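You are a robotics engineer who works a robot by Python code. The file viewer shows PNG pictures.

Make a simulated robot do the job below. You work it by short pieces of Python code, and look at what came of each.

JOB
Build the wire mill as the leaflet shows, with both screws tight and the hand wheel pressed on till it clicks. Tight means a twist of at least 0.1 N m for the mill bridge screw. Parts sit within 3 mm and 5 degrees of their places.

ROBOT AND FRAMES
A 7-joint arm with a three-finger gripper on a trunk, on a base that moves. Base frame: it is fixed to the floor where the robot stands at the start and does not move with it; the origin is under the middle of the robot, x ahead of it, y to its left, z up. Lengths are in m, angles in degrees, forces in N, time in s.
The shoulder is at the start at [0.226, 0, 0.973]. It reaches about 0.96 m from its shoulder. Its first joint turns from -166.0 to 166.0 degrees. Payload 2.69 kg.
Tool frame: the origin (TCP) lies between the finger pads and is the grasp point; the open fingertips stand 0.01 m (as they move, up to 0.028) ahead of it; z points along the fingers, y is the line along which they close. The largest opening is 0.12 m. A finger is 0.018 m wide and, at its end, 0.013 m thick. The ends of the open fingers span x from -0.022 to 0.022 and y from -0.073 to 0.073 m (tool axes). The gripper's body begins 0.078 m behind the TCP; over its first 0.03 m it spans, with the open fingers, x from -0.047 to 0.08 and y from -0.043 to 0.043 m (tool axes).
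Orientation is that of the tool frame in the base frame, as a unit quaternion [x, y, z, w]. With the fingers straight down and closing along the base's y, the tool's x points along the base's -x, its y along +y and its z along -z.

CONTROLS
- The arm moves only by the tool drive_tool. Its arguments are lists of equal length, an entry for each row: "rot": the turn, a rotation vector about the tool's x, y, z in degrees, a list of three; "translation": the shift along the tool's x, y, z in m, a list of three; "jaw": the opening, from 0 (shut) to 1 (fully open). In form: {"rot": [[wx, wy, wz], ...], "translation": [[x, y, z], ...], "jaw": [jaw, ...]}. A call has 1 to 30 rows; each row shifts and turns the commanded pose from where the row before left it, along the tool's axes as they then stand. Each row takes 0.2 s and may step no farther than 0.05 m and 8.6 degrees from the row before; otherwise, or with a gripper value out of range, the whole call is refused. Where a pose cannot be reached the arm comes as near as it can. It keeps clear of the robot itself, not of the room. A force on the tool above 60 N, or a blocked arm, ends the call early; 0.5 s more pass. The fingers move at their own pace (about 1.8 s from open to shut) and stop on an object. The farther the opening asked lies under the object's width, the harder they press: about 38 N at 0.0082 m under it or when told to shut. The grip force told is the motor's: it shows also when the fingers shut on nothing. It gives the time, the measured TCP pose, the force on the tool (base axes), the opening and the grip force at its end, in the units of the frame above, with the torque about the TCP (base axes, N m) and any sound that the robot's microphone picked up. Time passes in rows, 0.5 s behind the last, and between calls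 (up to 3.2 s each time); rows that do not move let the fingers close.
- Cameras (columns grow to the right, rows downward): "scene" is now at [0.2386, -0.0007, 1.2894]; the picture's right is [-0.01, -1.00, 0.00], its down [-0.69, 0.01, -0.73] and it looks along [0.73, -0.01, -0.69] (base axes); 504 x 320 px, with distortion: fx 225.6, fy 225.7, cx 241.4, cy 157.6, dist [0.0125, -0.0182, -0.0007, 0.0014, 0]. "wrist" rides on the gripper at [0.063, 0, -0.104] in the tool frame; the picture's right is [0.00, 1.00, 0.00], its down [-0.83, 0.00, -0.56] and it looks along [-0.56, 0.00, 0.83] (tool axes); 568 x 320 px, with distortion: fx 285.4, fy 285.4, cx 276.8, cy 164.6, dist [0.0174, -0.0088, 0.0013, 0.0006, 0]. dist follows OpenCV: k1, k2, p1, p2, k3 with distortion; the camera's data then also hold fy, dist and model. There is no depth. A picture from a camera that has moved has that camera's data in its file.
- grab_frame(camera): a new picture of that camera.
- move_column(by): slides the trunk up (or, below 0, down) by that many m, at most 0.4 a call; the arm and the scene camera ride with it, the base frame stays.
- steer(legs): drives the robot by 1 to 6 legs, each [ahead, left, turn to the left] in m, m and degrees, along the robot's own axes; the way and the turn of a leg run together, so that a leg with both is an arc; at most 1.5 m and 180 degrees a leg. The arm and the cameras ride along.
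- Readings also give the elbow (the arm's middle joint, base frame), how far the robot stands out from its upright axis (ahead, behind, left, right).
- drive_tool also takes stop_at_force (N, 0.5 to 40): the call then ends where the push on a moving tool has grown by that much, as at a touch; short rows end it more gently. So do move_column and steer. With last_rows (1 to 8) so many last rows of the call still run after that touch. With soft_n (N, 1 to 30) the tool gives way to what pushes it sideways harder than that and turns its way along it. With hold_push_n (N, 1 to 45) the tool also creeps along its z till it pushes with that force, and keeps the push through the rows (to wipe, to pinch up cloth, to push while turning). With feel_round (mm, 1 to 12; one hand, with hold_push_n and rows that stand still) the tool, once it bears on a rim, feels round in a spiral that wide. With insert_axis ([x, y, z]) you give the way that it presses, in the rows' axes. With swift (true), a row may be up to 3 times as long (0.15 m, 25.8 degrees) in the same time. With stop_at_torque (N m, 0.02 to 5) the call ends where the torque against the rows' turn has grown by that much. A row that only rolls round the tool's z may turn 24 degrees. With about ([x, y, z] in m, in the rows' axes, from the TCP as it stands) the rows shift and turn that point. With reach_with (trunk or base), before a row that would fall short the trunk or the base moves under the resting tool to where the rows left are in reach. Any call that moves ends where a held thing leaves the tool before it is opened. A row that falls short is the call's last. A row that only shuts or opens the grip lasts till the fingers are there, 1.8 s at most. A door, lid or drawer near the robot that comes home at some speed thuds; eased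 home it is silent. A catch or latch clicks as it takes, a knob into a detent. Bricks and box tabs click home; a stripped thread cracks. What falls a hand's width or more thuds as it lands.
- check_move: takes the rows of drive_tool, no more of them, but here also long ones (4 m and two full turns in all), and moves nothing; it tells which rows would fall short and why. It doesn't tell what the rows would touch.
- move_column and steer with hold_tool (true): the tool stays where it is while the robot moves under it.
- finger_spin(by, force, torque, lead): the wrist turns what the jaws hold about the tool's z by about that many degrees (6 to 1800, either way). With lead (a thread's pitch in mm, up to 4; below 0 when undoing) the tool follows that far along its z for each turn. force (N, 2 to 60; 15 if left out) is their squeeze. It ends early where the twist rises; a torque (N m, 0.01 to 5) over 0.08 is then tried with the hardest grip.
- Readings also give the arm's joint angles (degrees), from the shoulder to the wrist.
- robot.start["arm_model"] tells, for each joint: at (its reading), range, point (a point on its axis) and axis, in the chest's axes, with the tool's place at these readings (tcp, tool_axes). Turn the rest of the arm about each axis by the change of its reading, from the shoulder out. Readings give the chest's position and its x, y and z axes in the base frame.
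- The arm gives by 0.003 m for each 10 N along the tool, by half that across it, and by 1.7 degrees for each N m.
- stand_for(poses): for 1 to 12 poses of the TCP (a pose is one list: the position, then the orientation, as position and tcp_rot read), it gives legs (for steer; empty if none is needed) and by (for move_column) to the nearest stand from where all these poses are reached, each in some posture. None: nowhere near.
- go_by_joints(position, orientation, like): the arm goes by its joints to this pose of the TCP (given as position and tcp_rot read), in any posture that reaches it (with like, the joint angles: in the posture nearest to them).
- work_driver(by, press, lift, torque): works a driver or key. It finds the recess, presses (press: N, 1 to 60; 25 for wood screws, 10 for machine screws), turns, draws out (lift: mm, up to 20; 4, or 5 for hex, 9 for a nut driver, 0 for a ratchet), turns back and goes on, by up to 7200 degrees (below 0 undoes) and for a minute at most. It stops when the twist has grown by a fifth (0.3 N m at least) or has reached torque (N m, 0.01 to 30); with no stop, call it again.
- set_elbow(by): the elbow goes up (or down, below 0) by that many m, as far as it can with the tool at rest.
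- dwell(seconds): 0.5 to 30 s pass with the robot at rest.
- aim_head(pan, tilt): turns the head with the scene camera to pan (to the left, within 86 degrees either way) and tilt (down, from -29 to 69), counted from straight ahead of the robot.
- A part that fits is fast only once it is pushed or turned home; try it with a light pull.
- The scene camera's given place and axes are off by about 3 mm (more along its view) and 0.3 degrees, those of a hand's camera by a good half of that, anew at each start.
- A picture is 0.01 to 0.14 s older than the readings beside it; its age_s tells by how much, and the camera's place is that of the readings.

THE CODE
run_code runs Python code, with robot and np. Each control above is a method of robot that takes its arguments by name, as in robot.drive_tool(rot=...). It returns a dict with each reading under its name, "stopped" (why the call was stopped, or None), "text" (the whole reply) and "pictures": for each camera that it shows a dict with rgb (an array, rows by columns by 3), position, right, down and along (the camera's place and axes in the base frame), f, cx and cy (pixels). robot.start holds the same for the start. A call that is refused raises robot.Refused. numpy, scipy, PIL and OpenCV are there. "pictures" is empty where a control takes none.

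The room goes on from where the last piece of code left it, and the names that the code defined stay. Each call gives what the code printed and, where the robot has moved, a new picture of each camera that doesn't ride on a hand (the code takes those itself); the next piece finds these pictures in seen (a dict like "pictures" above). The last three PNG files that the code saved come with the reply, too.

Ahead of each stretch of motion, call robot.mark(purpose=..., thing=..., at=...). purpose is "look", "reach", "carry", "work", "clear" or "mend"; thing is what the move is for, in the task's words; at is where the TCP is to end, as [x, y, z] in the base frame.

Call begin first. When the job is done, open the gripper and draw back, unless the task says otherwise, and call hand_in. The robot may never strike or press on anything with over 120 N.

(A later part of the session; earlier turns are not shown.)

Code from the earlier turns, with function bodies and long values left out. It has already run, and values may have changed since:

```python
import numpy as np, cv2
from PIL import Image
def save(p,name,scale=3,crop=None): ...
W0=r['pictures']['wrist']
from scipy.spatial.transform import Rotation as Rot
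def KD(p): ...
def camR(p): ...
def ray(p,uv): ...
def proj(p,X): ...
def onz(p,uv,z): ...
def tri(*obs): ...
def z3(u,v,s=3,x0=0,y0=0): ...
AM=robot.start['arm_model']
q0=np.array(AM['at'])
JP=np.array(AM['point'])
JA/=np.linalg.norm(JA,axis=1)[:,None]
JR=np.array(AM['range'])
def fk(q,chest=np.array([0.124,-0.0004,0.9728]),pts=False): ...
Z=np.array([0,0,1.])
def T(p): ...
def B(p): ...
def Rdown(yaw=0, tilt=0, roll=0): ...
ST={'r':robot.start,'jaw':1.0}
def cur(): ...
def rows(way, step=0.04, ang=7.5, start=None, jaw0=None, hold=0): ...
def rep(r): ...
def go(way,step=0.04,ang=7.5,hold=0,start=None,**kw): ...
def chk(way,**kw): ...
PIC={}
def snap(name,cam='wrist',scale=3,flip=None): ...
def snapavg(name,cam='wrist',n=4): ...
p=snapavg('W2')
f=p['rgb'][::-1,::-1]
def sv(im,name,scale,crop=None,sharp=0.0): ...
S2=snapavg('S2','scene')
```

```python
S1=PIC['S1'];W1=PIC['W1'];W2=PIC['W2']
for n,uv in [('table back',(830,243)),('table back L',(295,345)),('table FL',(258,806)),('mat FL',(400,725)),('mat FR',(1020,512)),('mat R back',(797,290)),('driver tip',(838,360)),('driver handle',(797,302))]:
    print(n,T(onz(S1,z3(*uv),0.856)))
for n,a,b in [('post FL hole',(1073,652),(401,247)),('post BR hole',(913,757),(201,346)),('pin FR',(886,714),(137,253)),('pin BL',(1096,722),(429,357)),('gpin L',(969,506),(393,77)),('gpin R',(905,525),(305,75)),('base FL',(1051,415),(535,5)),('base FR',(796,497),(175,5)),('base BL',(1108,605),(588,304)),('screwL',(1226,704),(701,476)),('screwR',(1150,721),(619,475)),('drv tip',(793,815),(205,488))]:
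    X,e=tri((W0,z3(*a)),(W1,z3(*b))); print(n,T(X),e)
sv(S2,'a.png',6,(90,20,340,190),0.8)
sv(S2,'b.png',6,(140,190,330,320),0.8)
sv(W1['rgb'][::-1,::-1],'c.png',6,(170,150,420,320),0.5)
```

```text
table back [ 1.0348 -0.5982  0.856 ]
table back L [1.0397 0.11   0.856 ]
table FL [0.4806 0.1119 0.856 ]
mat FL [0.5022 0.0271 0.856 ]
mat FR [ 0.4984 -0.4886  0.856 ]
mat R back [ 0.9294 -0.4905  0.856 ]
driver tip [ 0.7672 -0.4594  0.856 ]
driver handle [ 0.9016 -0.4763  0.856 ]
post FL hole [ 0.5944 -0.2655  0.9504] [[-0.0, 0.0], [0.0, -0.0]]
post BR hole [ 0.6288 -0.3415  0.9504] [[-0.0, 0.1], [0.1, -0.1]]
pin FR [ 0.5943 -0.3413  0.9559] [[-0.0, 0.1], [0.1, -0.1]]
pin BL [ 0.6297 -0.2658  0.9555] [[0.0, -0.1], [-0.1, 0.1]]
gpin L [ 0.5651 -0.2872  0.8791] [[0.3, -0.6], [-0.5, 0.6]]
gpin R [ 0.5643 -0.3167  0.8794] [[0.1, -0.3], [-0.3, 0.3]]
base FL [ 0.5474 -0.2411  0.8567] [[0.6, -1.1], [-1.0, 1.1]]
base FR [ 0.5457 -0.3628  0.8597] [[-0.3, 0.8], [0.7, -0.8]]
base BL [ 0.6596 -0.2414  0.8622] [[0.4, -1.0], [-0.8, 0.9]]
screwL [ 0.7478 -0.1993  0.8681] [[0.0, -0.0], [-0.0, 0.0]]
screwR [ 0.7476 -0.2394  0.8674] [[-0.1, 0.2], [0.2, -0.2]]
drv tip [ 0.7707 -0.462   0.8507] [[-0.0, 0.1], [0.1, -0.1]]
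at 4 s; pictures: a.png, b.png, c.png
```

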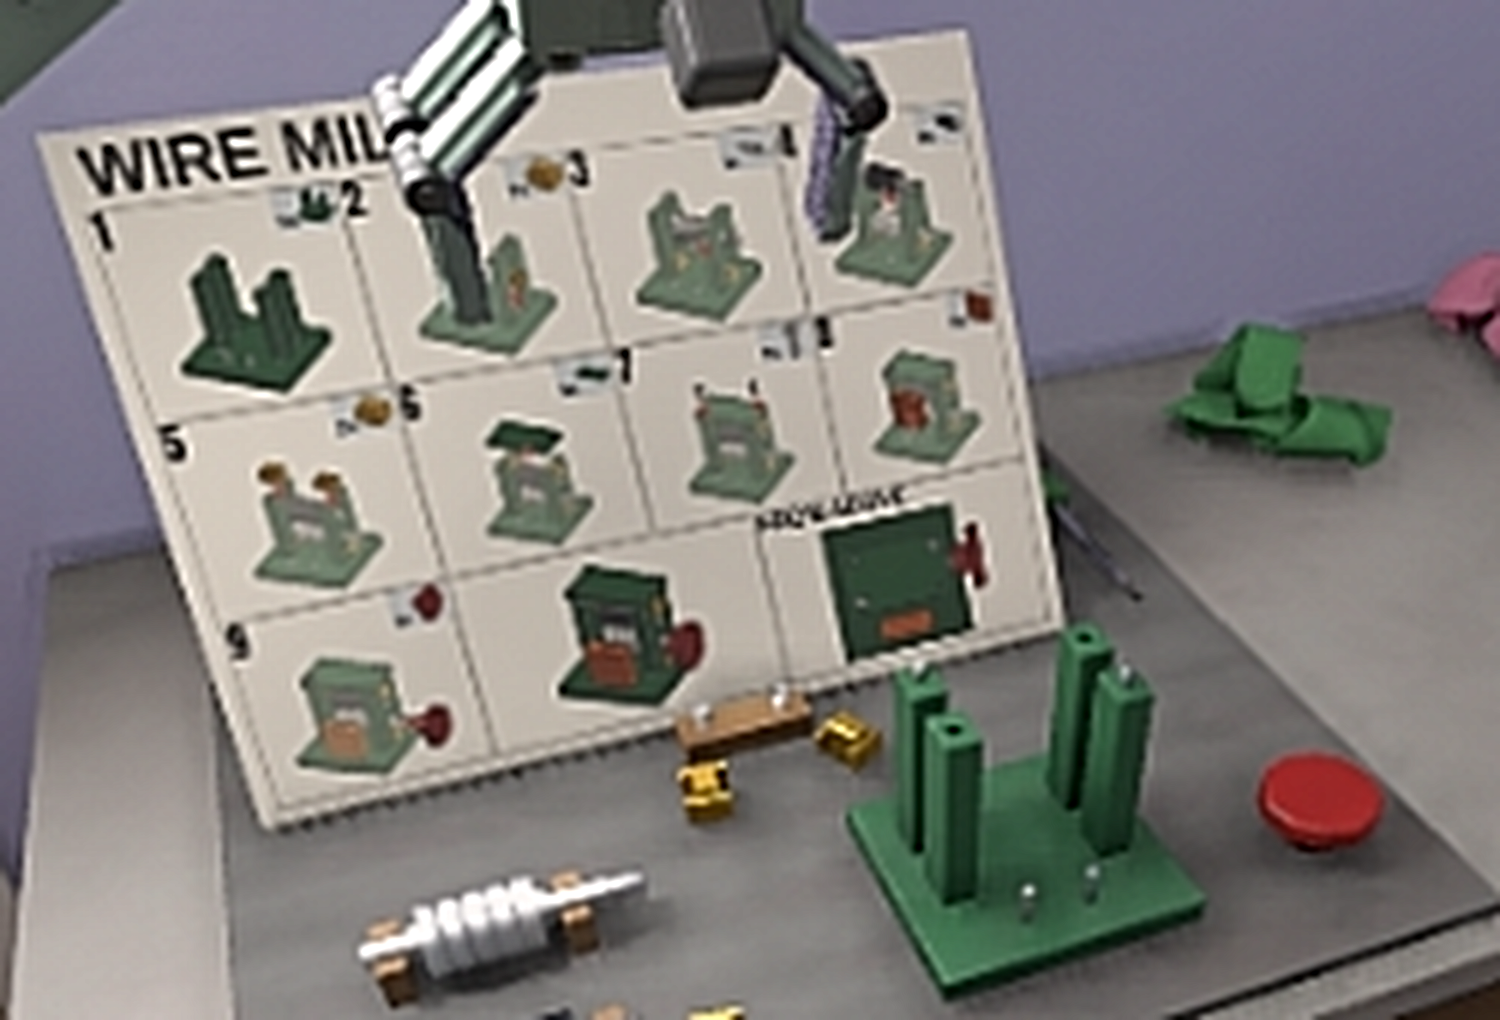

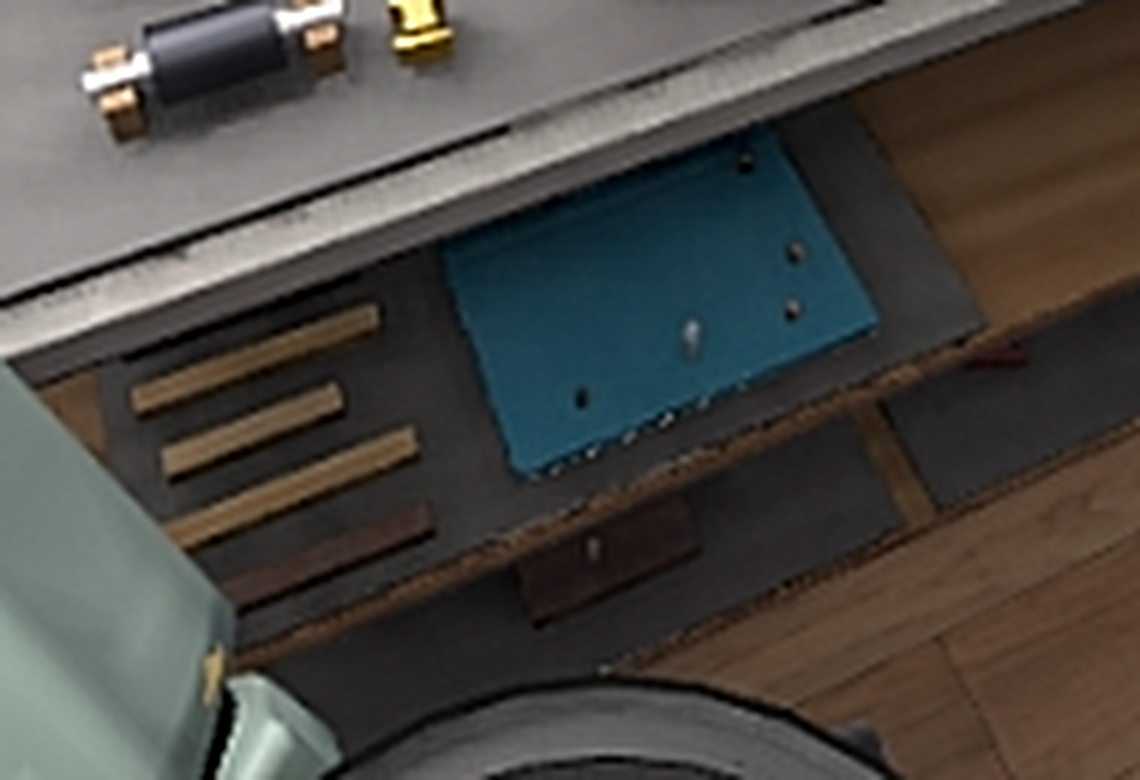

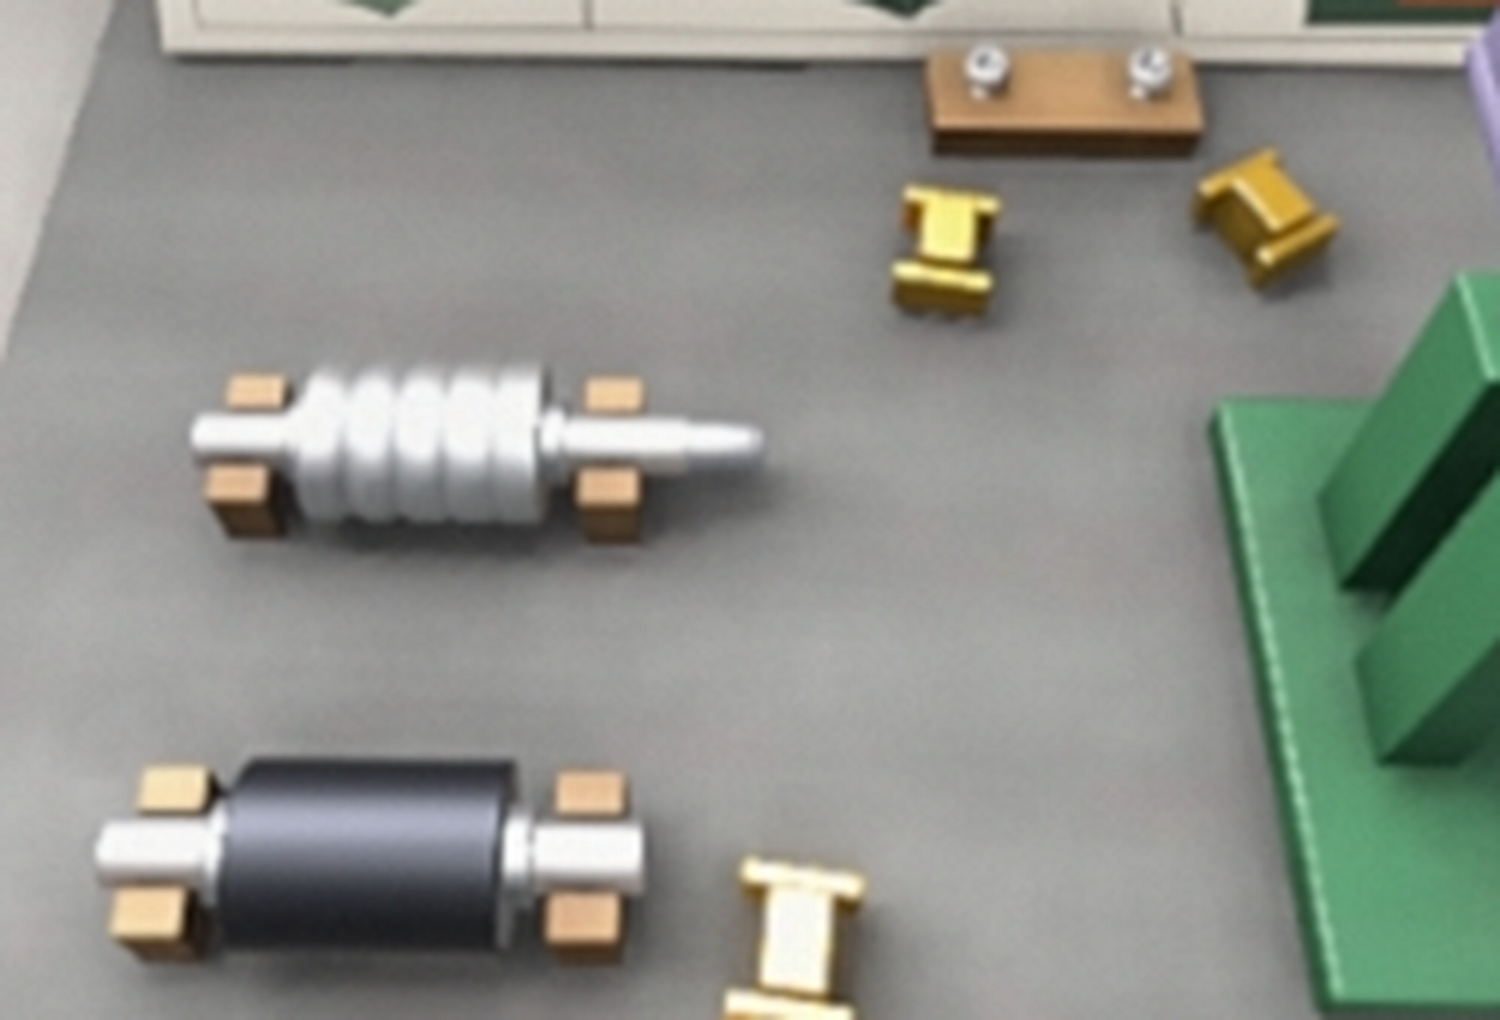

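```python
robot.mark(purpose='look',thing='floor to the right of the robot',at=list(cur()[0]))
r=robot.aim_head(pan=-75,tilt=62); ST['r']=r; rep(r)
```

```text
t 5.4 stopped: None | T [ 0.703  -0.1943  1.1159] | F(T) [0.8 0.3 1.3] tq [-0.02 -0.   -0.06] | w 0.12 gf 0.0 | q [-62.2, 119.8, 60.6, 91.2, 77.4, 104.7, 120.4]
at 5 s; pictures: scene
```

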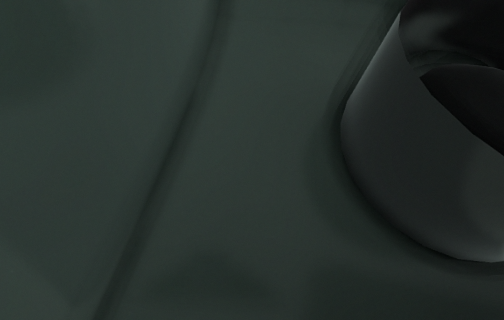

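```python
print({k:v for k,v in seen['scene'].items() if k!='rgb'})
r=robot.aim_head(pan=-45,tilt=45); ST['r']=r; rep(r)
```

```text
{'position': array([ 0.1727, -0.0623,  1.2657]), 'right': array([-0.9659, -0.2588,  0.    ]), 'down': array([-0.2283,  0.852 , -0.4712]), 'along': array([ 0.1219, -0.4551, -0.882 ]), 'f': 225.6, 'cx': 241.4, 'cy': 157.6, 'fy': 225.7, 'dist': array([ 0.0125, -0.0182, -0.0007,  0.0014,  0.    ]), 'model': 'radial', 'age_s': 0.024}
t 6.8 stopped: None | T [ 0.703  -0.1943  1.1159] | F(T) [0.2 0.2 0.5] tq [ 0.03  0.02 -0.04] | w 0.12 gf 0.0 | q [-62.2, 119.8, 60.6, 91.2, 77.4, 104.7, 120.4]
at 7 s; pictures: scene
```

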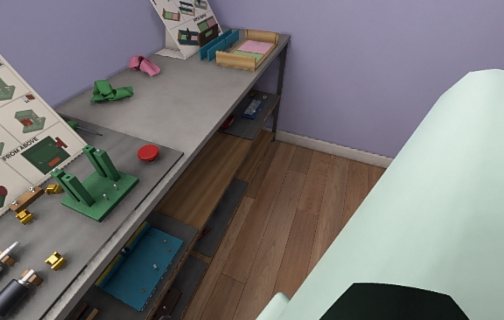

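```python
PIC['S3']=seen['scene']
x,y,h=ST['r']['robot x, y, heading']
tg=B([0.06,-0.34,0])[:2]-[x,y]; turn=22.3-h
a=np.radians(h+turn/2); s=np.sinc(np.radians(turn)/2/np.pi)
leg=np.array([[np.cos(a),np.sin(a)],[-np.sin(a),np.cos(a)]])@tg/s
print(leg,turn)
robot.mark(purpose='reach',thing='stand before the wire mill',at=list(B([0.785,-0.255,1.116])))
r=robot.steer(legs=[[float(leg[0]),float(leg[1]),float(turn)]]); ST['r']=r; rep(r); print(r['robot x, y, heading'],T([*r['robot x, y, heading'][:2],0]))
r=robot.aim_head(pan=0,tilt=45); ST['r']=r
p=snapavg('W3'); sv(p['rgb'][::-1,::-1],'a.png',3)
p=snapavg('S4','scene'); sv(p,'b.png',3)
```

```text
[ 0.1214 -0.3204] 22.0
t 9.7 stopped: None | T [ 0.7832 -0.2482  1.1169] | F(T) [ 0.4 -0.5 -1.4] tq [0.02 0.02 0.02] | w 0.12 gf 0.1 | q [-62.2, 119.8, 60.6, 91.2, 77.4, 104.7, 120.4]
[0.1753, -0.2822, 22.3] [ 0.0551 -0.3276  0.    ]
at 11 s; pictures: scene, a.png, b.png
```

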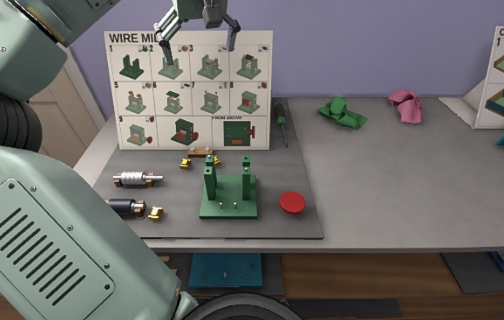

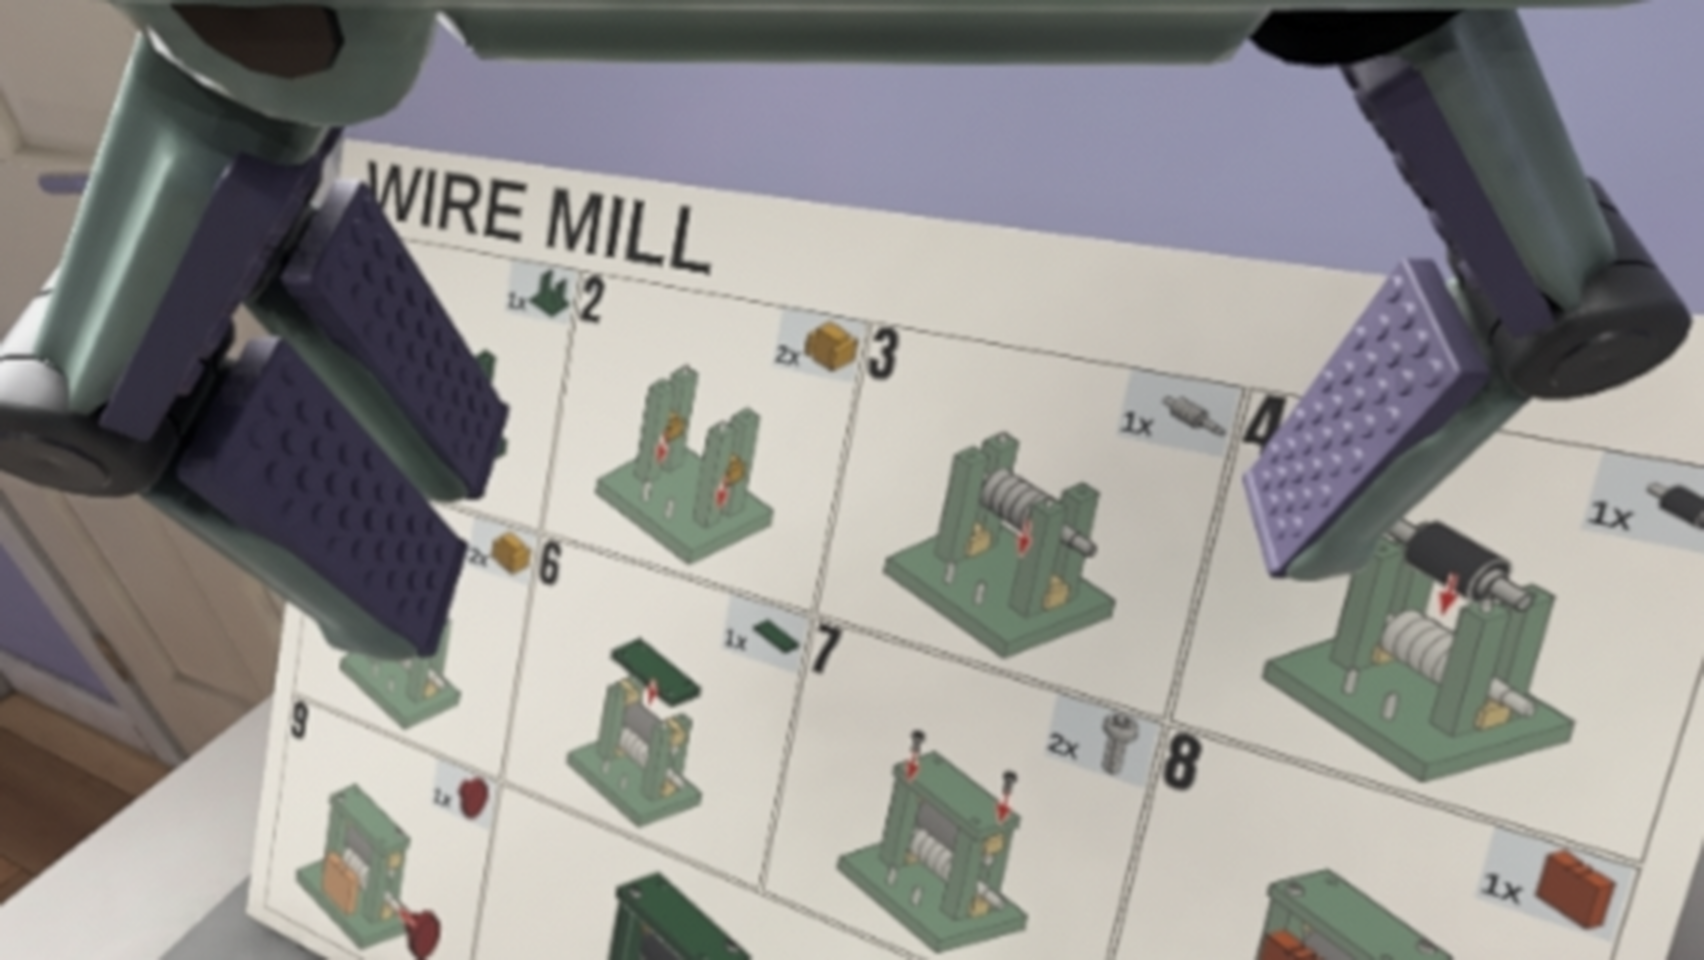

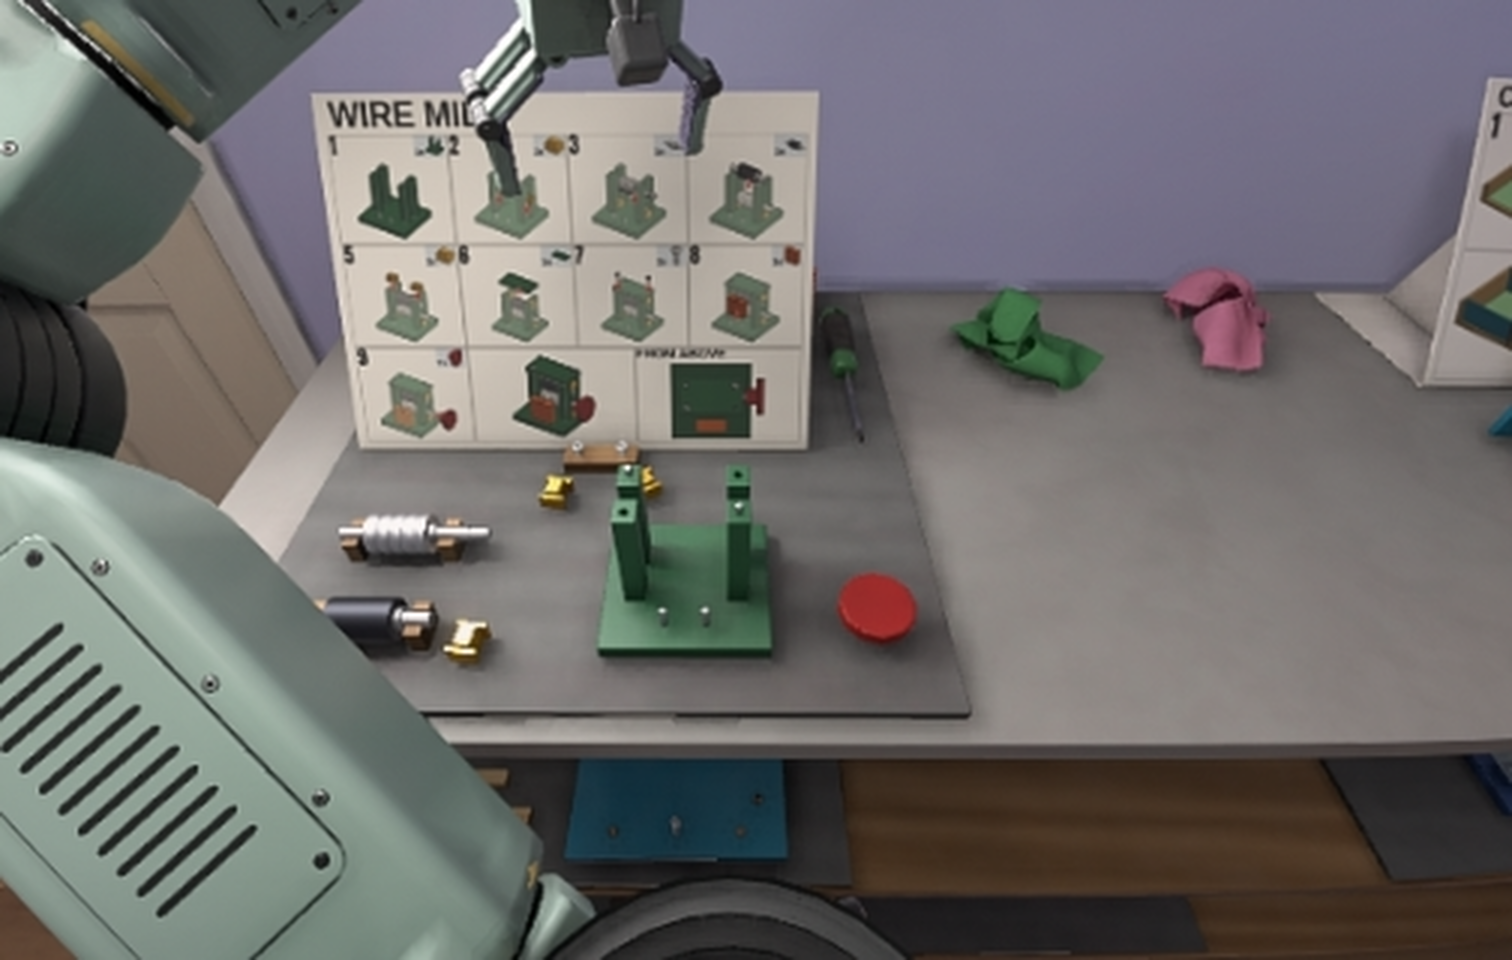

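```python
way=[(B([0.78,-0.44,1.09]),Rdown(55,21),1.0),(B([0.86,-0.53,1.01]),Rdown(75,20),1.0)]
chk(way)
robot.mark(purpose='look',thing='parts behind the leaflet',at=list(way[-1][0]))
go(way)
p=snapavg('W4'); sv(p['rgb'][::-1,::-1],'a.png',3)
```

```text
9 would fall short: row 5 (row 5: joint 2, 6 at its end (1 is at the shoulder); short by 0.01 m and 2.0 degrees; another posture of the arm reaches the last pose; with reach_with the robot looks for a place from which the rows are in reach)
t 12.6 stopped: None | T [ 0.7795 -0.4297  1.09  ] | F(T) [-0.2 -0.1 -0.2] tq [-0.02 -0.01 -0.03] | w 0.12 gf 0.1 | q [-31.7, 124.5, 73.5, 84.1, 76.6, 114.7, 71.3]
   > out of reach, approached as far as the arm can: row 5 (row 5: joint 2, 6 at its end (1 is at the shoulder); short by 0.01 m and 2.0 degrees)
   > joints allow a turn about the tool's z of: [100.0, -240.0]
   err mm(T) [-80.5 100.3  80. ] deg(T) [  0.8   -0.85 -22.  ] rows 9
at 13 s; pictures: scene, a.png
```

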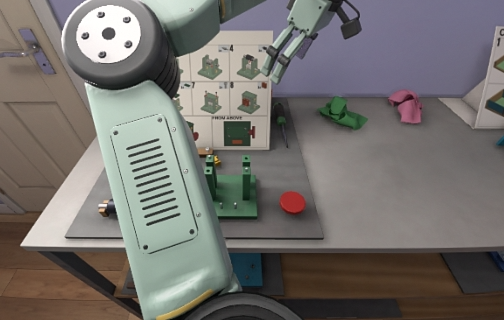

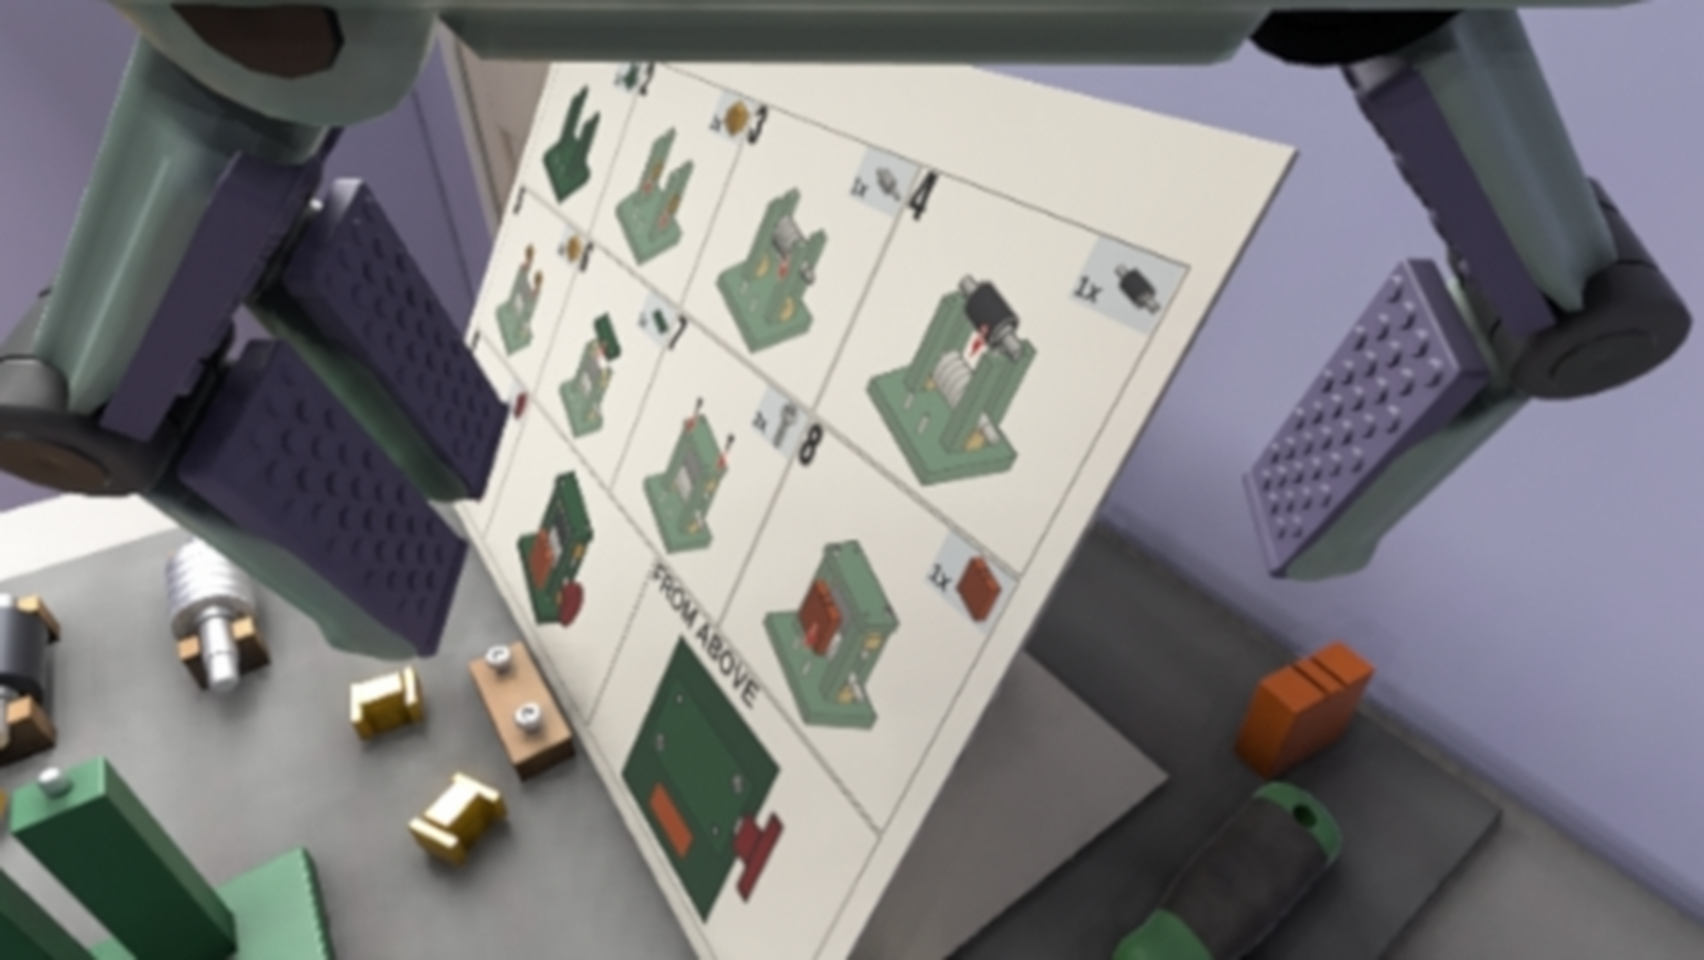

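```python
def chest(r=None):
    r=r or ST['r']; return np.array(r['chest position'],float),np.array(r['chest axes'],float).T
def FK(q,ch=None):
    c,Rc=ch or chest()
    p,R,P=fk(q,np.zeros(3),True); return c+Rc@p,Rc@R,c+P@Rc.T
r=ST['r']; print(r['chest position'],r['chest axes'],r['trunk travel left (down, up)'],T(r['elbow']))
p,R,P=FK(r['joint angles']); print(T(p),T(cur()[0]),T(P))
def Rx(a,ax): return Rot.from_rotvec(np.array(ax)*a).as_matrix()
def iksw(p,R,sw,ch=None):
    # analytic-ish: all postures for swivel sw (0 = elbow up, + = elbow to the left)
    c,Rc=ch or chest()
    pl=Rc.T@(p-c); Rl=Rc.T@R
    S=JP[1]; Wc=pl-0.2354*Rl[:,2]; L1=np.linalg.norm(JP[3]-JP[1]); L2=np.linalg.norm(JP[5]-JP[3])
    d=Wc-S; D=np.linalg.norm(d)
    if D>L1+L2-1e-3: return []
    n=d/D; up=Z-n*n[2]; up/=np.linalg.norm(up); lf=np.cross(up,n)
    a=(L1**2-L2**2+D*D)/(2*D); h=np.sqrt(L1**2-a*a)
    E=S+a*n+h*(np.cos(np.radians(sw))*up+np.sin(np.radians(sw))*lf)
    return E,Wc,Rl
def sub1(k,a,b):
    a=a-k*(k@a);b=b-k*(k@b); return np.arctan2(k@np.cross(a,b),a@b)
def sub2(k1,k2,a,b):
    # R(k1,t1)R(k2,t2)a=b
    c=k1@k2; al=(c*(k2@a)-k1@b)/(c*c-1); be=(c*(k1@b)-k2@a)/(c*c-1); x=np.cross(k1,k2)
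    g=(a@a-al*al-be*be-2*al*be*c)/(x@x); g=np.sqrt(max(g,0))
    return [(sub1(k1,z,b),sub1(k2,a,z)) for z in (al*k1+be*k2+g*x,al*k1+be*k2-g*x)]
wrap=lambda a:(a+180)%360-180
def unit(v): return v/np.linalg.norm(v)
def IK(p,R,sw,ch=None):
    o=iksw(p,R,sw,ch)
    if not len(o): return []
    E,Wc,Rl=o; out=[]
    for t1,t2 in sub2(JA[0],JA[1],JA[2],unit(E-JP[1])):
        R2=Rx(t1,JA[0])@Rx(t2,JA[1])
        for t3,t4 in sub2(JA[2],JA[3],JA[4],R2.T@unit(Wc-E)):
            R4=R2@Rx(t3,JA[2])@Rx(t4,JA[3])
            for t5,t6 in sub2(JA[4],JA[5],JA[6],R4.T@Rl[:,2]):
                R6=R4@Rx(t5,JA[4])@Rx(t6,JA[5])
                t7=sub1(JA[6],np.array(AM['tool_axes'][0]),R6.T@Rl[:,0])
                out.append(wrap(q0+np.degrees([t1,t2,t3,t4,t5,t6,t7])))
    return out
def marg(q): return np.min(np.minimum(q-JR[:,0],JR[:,1]-q))
def scan(p,R,ch=None,sws=range(-150,151,15),show=True):
    res=[]
    for sw in sws:
        for q in IK(p,R,sw,ch):
            if marg(q)>0:
                res.append((sw,q))
                if show: print(sw,np.round(q).astype(int),'m',round(marg(q)),'elbow',np.round(T(FK(q,ch)[2][3]),2))
    return res
print('now');scan(*cur(),sws=range(-150,151,10))
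print('target');_=scan(B([0.86,-0.53,1.01]),Rdown(75,20))
print('target2');_=scan(B([0.90,-0.50,0.98]),Rdown(60,0))
print(T(tri((PIC['W4'],z3(1704-1-1341,960-1-645)),(PIC['S4'],z3(816,272)))[0]))
```

```text
[0.2961, -0.2373, 0.9736] [[0.9263, 0.3767, 0.0001], [-0.3767, 0.9263, -0.0004], [-0.0002, 0.0003, 1.0]] [-0.55, 0.063] [ 0.5519 -0.2112  1.1872]
[ 0.7811 -0.4304  1.0899] [ 0.7795 -0.4297  1.09  ] [[ 0.2839 -0.3322  1.0736]
 [ 0.2839 -0.3322  0.9736]
 [ 0.3597 -0.2857  1.0348]
 [ 0.5496 -0.2088  1.1857]
 [ 0.623  -0.2886  1.2384]
 [ 0.7294 -0.4971  1.3097]
 [ 0.7448 -0.4773  1.2443]]
now
-110 [  56  107  -53   73  109 -110  -22] m 5 elbow [ 0.49 -0.6   1.1 ]
-110 [ 56 107 -53  73 -71 110 158] m 5 elbow [ 0.49 -0.6   1.1 ]
-100 [  60  112  -60   73  116 -104  -25] m 11 elbow [ 0.47 -0.6   1.13]
-100 [ 60 112 -60  73 -64 104 155] m 11 elbow [ 0.47 -0.6   1.13]
-90 [ 63 118 -67  73 123 -99 -28] m 6 elbow [ 0.46 -0.59  1.15]
-90 [ 63 118 -67  73 -57  99 152] m 6 elbow [ 0.46 -0.59  1.15]
-80 [ 65 123 -74  73 131 -94 -31] m 1 elbow [ 0.44 -0.59  1.18]
-80 [ 65 123 -74  73 -49  94 149] m 1 elbow [ 0.44 -0.59  1.18]
target
-105 [  48  105  -68   44  106 -111  -69] m 4 elbow [ 0.54 -0.57  1.08]
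-105 [ 48 105 -68  44 -74 111 111] m 4 elbow [ 0.54 -0.57  1.08]
-90 [  50  111  -81   44  119 -106  -71] m 9 elbow [ 0.53 -0.57  1.11]
-90 [ 50 111 -81  44 -61 106 109] m 9 elbow [ 0.53 -0.57  1.11]
-75 [  50  116  -95   44  132 -101  -75] m 8 elbow [ 0.52 -0.56  1.13]
-75 [ 50 116 -95  44 -48 101 105] m 8 elbow [ 0.52 -0.56  1.13]
-60 [  49  122 -110   44  146  -97  -79] m 2 elbow [ 0.51 -0.54  1.15]
-60 [  49  122 -110   44  -34   97  101] m 2 elbow [ 0.51 -0.54  1.15]
60 [   4  122  110   44 -107 -110 -116] m 2 elbow [ 0.59 -0.39  1.15]
60 [  4 122 110  44  73 110  64] m 2 elbow [ 0.59 -0.39  1.15]
target2
-105 [  34  105  -69   39   83 -114  -55] m 1 elbow [ 0.59 -0.5   1.08]
-105 [ 34 105 -69  39 -97 114 125] m 1 elbow [ 0.59 -0.5   1.08]
-90 [  36  110  -83   39   97 -110  -55] m 5 elbow [ 0.58 -0.5   1.1 ]
-90 [ 36 110 -83  39 -83 110 125] m 5 elbow [ 0.58 -0.5   1.1 ]
-75 [  36  114  -97   39  111 -105  -56] m 10 elbow [ 0.57 -0.5   1.12]
-75 [ 36 114 -97  39 -69 105 124] m 10 elbow [ 0.57 -0.5   1.12]
-60 [  34  119 -112   39  125 -100  -58] m 5 elbow [ 0.57 -0.49  1.14]
-60 [  34  119 -112   39  -55  100  122] m 5 elbow [ 0.57 -0.49  1.14]
-45 [  31  124 -127   39  138  -97  -62] m 0 elbow [ 0.56 -0.47  1.15]
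-45 [  31  124 -127   39  -42   97  118] m 0 elbow [ 0.56 -0.47  1.15]
45 [  -1  124  127   39 -138  -97  -89] m 0 elbow [ 0.6  -0.35  1.15]
45 [ -1 124 127  39  42  97  91] m 0 elbow [ 0.6  -0.35  1.15]
60 [  -4  119  112   39 -125 -100  -92] m 5 elbow [ 0.61 -0.34  1.14]
60 [ -4 119 112  39  55 100  88] m 5 elbow [ 0.61 -0.34  1.14]
75 [  -5  114   97   39 -111 -105  -95] m 10 elbow [ 0.62 -0.34  1.12]
75 [ -5 114  97  39  69 105  85] m 10 elbow [ 0.62 -0.34  1.12]
90 [  -5  110   83   39  -97 -110  -96] m 5 elbow [ 0.62 -0.34  1.1 ]
90 [ -5 110  83  39  83 110  84] m 5 elbow [ 0.62 -0.34  1.1 ]
105 [  -4  105   69   39  -83 -114  -96] m 1 elbow [ 0.63 -0.34  1.08]
105 [ -4 105  69  39  97 114  84] m 1 elbow [ 0.63 -0.34  1.08]
[ 1.0053 -0.4344  0.9084]
at 13 s; pictures: none, as the robot has not moved
```

```python
W4=PIC['W4'];S4=PIC['S4']
fl=lambda u,v,s=3:z3(568*s-1-u,320*s-1-v,s)
for n,a in [('stand corner',(1168,776)),('mat back corner',(1501,812)),('mat back',(1100,525)),('guide foot',(1268,778)),('guide foot2',(1238,745)),('stand edge',(1025,650)),('stand side',(950,955))]:
    print(n,T(onz(W4,fl(*a),0.849)))
X,e=tri((W4,fl(1296,151)),(S4,z3(819,92)),(S1,z3(752,75)));print('leaflet TR',T(X),e)
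X,e=tri((S4,z3(312,94)),(S1,z3(289,127)),(PIC['W3'],fl(345,141)));print('leaflet TL',T(X),e)
c,Rc=chest(); ch=(c+[0,0,0.06],Rc)
CAMP=np.array([0.063,0,-0.104]); CAMA=np.array([-0.556,0,0.831])
best=[]
for yaw in range(30,111,10):
  for tilt in range(0,41,10):
    for roll in range(-45,46,15):
      R=Rdown(yaw,tilt,roll)
      for cu in (0.93,0.95,0.97):
        cam=B([cu,-0.55,1.04]); p=cam-R@CAMP
        tips=[T(p+R@[0,s*0.075,0.015]) for s in(-1,1)]
        if max(t[0] for t in tips)>1.025 or max(t[1] for t in tips)>-0.435: continue
        a=np.degrees(np.arccos(unit(B([1.0,-0.22,0.86])-cam)@(R@unit(CAMA+[0.15,0,0]))))
        if a>22: continue
        s=[(marg(q),sw) for sw,q in scan(p,R,ch,sws=range(30,121,15),show=False) if q[5]>0]
        if s: best.append((cu,round(a),yaw,tilt,roll,np.round(max(s)),T(p)))
for b in sorted(best,key=lambda b:(-b[0],b[1]))[:25]: print(b)
```

```text
stand corner [ 0.9526 -0.4077  0.849 ]
mat back corner [ 1.0475 -0.4979  0.849 ]
mat back [ 1.0578 -0.2793  0.849 ]
guide foot [ 0.9856 -0.4331  0.849 ]
guide foot2 [ 0.9899 -0.416   0.849 ]
stand edge [ 0.9542 -0.3222  0.849 ]
stand side [ 0.8318 -0.4078  0.849 ]
leaflet TR [ 0.9087 -0.4098  1.1139] [[-2.4, 3.8], [-0.5, 0.5], [0.3, 0.5]]
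leaflet TL [0.9132 0.008  1.1137] [[0.1, -0.0], [0.1, 0.5], [0.3, 1.0]]
(0.95, 9, 90, 30, 0, array([ 6., 45.]), array([ 0.95  , -0.4434,  0.9814]))
(0.95, 17, 90, 20, 0, array([12., 45.]), array([ 0.95  , -0.4552,  0.9638]))
(0.95, 22, 100, 20, 0, array([ 9., 45.]), array([ 0.9335, -0.4567,  0.9638]))
(0.93, 12, 90, 30, 0, array([ 9., 45.]), array([ 0.93  , -0.4434,  0.9814]))
(0.93, 14, 100, 20, 15, array([14., 75.]), array([ 0.9403, -0.4532,  0.9671]))
(0.93, 16, 80, 20, 0, array([14., 60.]), array([ 0.9465, -0.4567,  0.9638]))
(0.93, 16, 110, 10, 30, array([17., 90.]), array([ 0.9523, -0.4592,  0.9622]))
(0.93, 19, 90, 20, 0, array([11., 60.]), array([ 0.93  , -0.4552,  0.9638]))
at 13 s; pictures: none, as the robot has not moved
```

```python
def ok(way,step=0.04,ang=7.5,start=None):
    a,_=rows(way,step,ang,start=start); t=robot.check_move(**a)['text']
    if 'every row is in reach' not in t: print('CHECK:',t); return False
    return True
def mv(way,step=0.04,ang=7.5,**kw):
    if not ok(way,step,ang,kw.get('start')): raise RuntimeError('short')
    return go(way,step,ang,**kw)
way=[(B([0.85,-0.49,1.05]),Rdown(72,16),1.0),(B([0.938,-0.475,0.98]),Rdown(88,20),1.0)]
robot.mark(purpose='look',thing='parts behind the leaflet',at=list(way[-1][0]))
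r=robot.move_column(by=0.06); ST['r']=r; rep(r)
mv(way)
p=snapavg('W5'); sv(p['rgb'][::-1,::-1],'a.png',3)
```

```text
t 13.9 stopped: None | T [ 0.78   -0.4307  1.1488] | F(T) [0.4 0.  0.5] tq [-0.01  0.    0.02] | w 0.12 gf 0.0 | q [-31.6, 123.7, 72.5, 84.1, 77.4, 115.5, 71.4]
t 15.7 stopped: None | T [ 0.9394 -0.4753  0.9802] | F(T) [-0.3  0.4  0.4] tq [ 0.01 -0.01  0.  ] | w 0.12 gf 0.0 | q [2.8, 106.9, 99.5, 30.9, 90.7, 110.1, 62.3]
   > joints allow a turn about the tool's z of: [110.0, -230.0]
   err mm(T) [ 1.4 -0.3  0.2] deg(T) [-0.19  0.54  0.38] rows 7
at 16 s; pictures: scene, a.png
```

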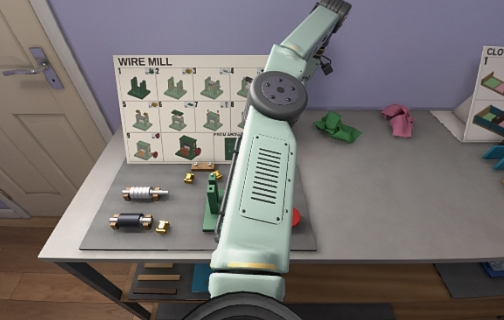

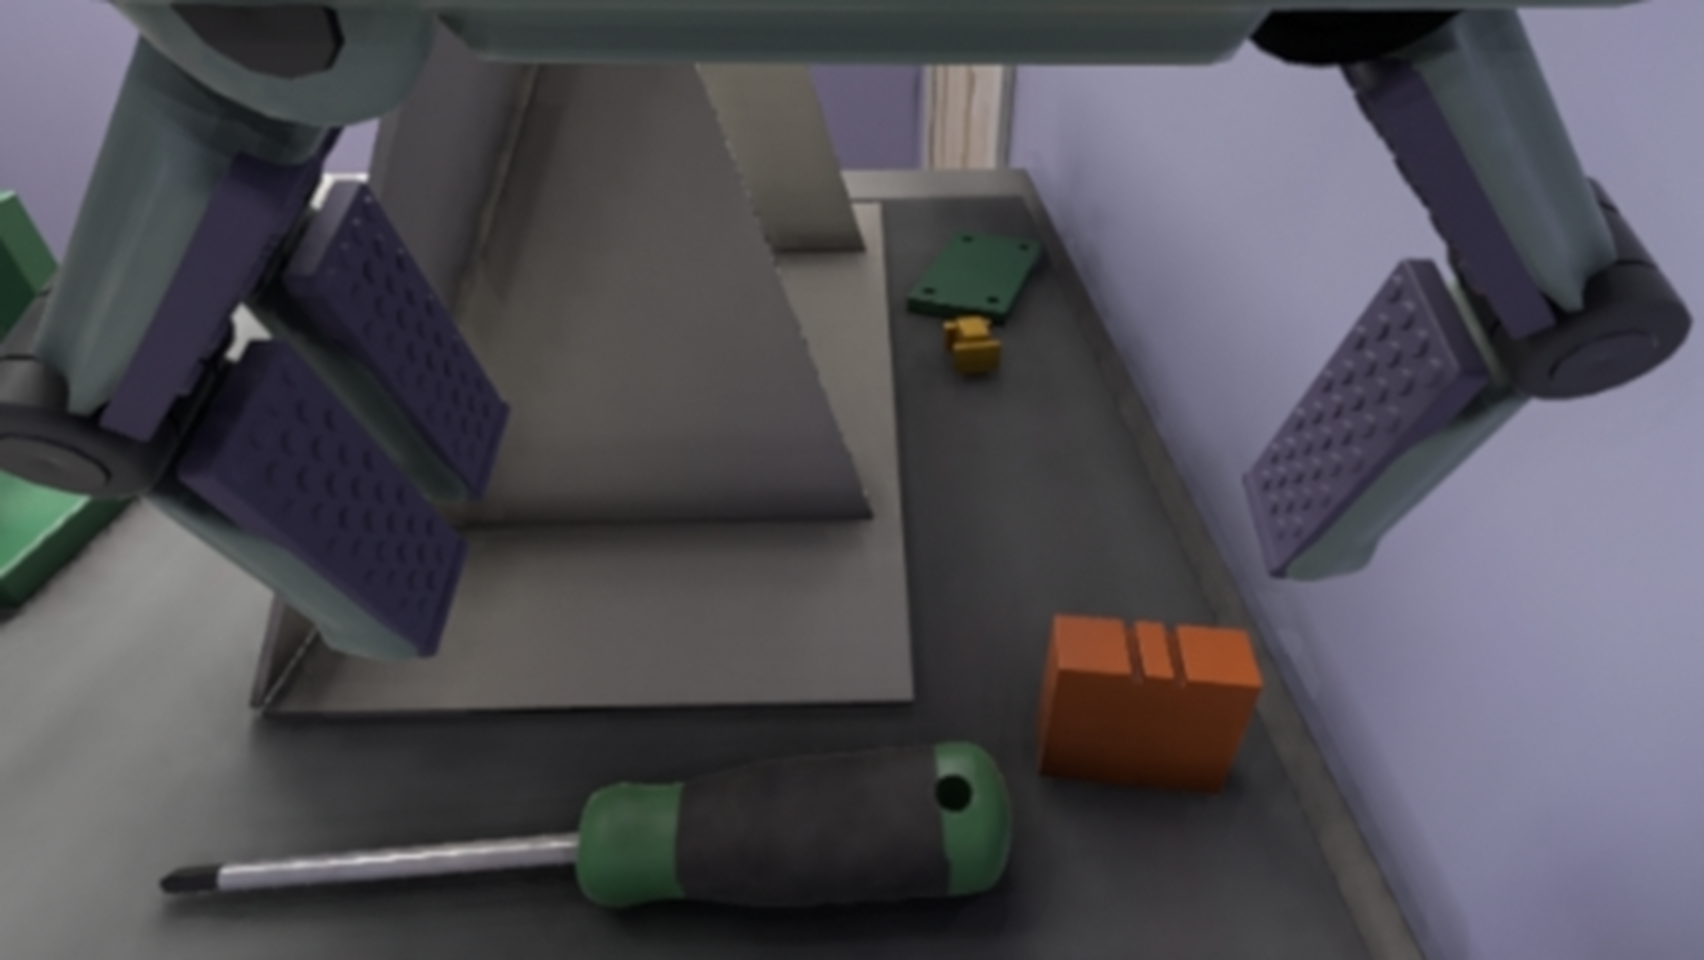

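```python
W5=PIC['W5']; S5=snapavg('S5','scene')
for n,a,z in [('stand corner',(913,700),.85),('stand far corner',(882,204),.85),('prop1',(872,517),.85),('prop2',(865,250),.85),('mat far corner',(1022,197),.849),('table far corner',(1027,170),.846),('wall',(1425,955),.846),('wall2',(1240,600),.846),('block',(972,350),.857),('bridge1',(908,297),.855),('bridge2',(1005,312),.855),('bridge3',(1043,240),.855),('bridge4',(955,232),.855),('guide f1',(1041,774),.849),('guide f2',(1224,792),.849),('drv tip',(162,882),.852),('drv end',(1010,815),.864),('drv neck',(580,850),.86),('leaflet foot',(255,712),.849)]:
    print(n,T(onz(W5,fl(*a),z)))
for n,a,b in [('guide top a',(1262,680),(1055,668)),('guide top b',(1341,645),(1248,629)),('guide top c',(1375,671),(1261,685)),('guide foot',(1268,778),(1041,774)),('stand corner',(1168,776),(913,700))]:
    X,e=tri((W4,fl(*a)),(W5,fl(*b)));print(n,T(X),e)
sv(W5['rgb'][::-1,::-1],'a.png',14,(285,60,365,135),0.7)
sv(W4['rgb'][::-1,::-1],'b.png',9,(40,175,200,300),0.7)
sv(S5,'c.png',8,(105,150,260,250),0.7)
```

```text
stand corner [ 0.9502 -0.4059  0.85  ]
stand far corner [0.9553 0.0166 0.85  ]
prop1 [ 0.9401 -0.3208  0.85  ]
prop2 [ 0.942 -0.064  0.85 ]
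mat far corner [1.0549 0.0294 0.849 ]
table far corner [1.0704 0.0981 0.846 ]
wall [ 1.0653 -0.4788  0.846 ]
wall2 [ 1.0648 -0.364   0.846 ]
block [ 0.9911 -0.2054  0.857 ]
bridge1 [ 0.964  -0.1418  0.855 ]
bridge2 [ 1.0138 -0.1616  0.855 ]
bridge3 [ 1.0517 -0.0648  0.855 ]
bridge4 [ 0.999  -0.0495  0.855 ]
guide f1 [ 0.984 -0.431  0.849]
guide f2 [ 1.0322 -0.4378  0.849 ]
drv tip [ 0.7638 -0.4564  0.852 ]
drv end [ 0.9708 -0.452   0.864 ]
drv neck [ 0.8662 -0.4558  0.86  ]
leaflet foot [ 0.756  -0.4036  0.849 ]
guide top a [ 0.9881 -0.4184  0.8859] [[-0.6, -4.8], [-2.9, 6.7]]
guide top b [ 1.031  -0.4241  0.8954] [[-0.1, 1.6], [1.4, -2.3]]
guide top c [ 1.0286 -0.4401  0.8945] [[0.0, 1.1], [0.9, -1.6]]
guide foot [ 0.983  -0.4337  0.8525] [[0.0, 0.3], [0.2, -0.4]]
stand corner [ 0.9498 -0.4088  0.8532] [[0.0, 0.3], [0.2, -0.4]]
at 16 s; pictures: a.png, b.png, c.png
```

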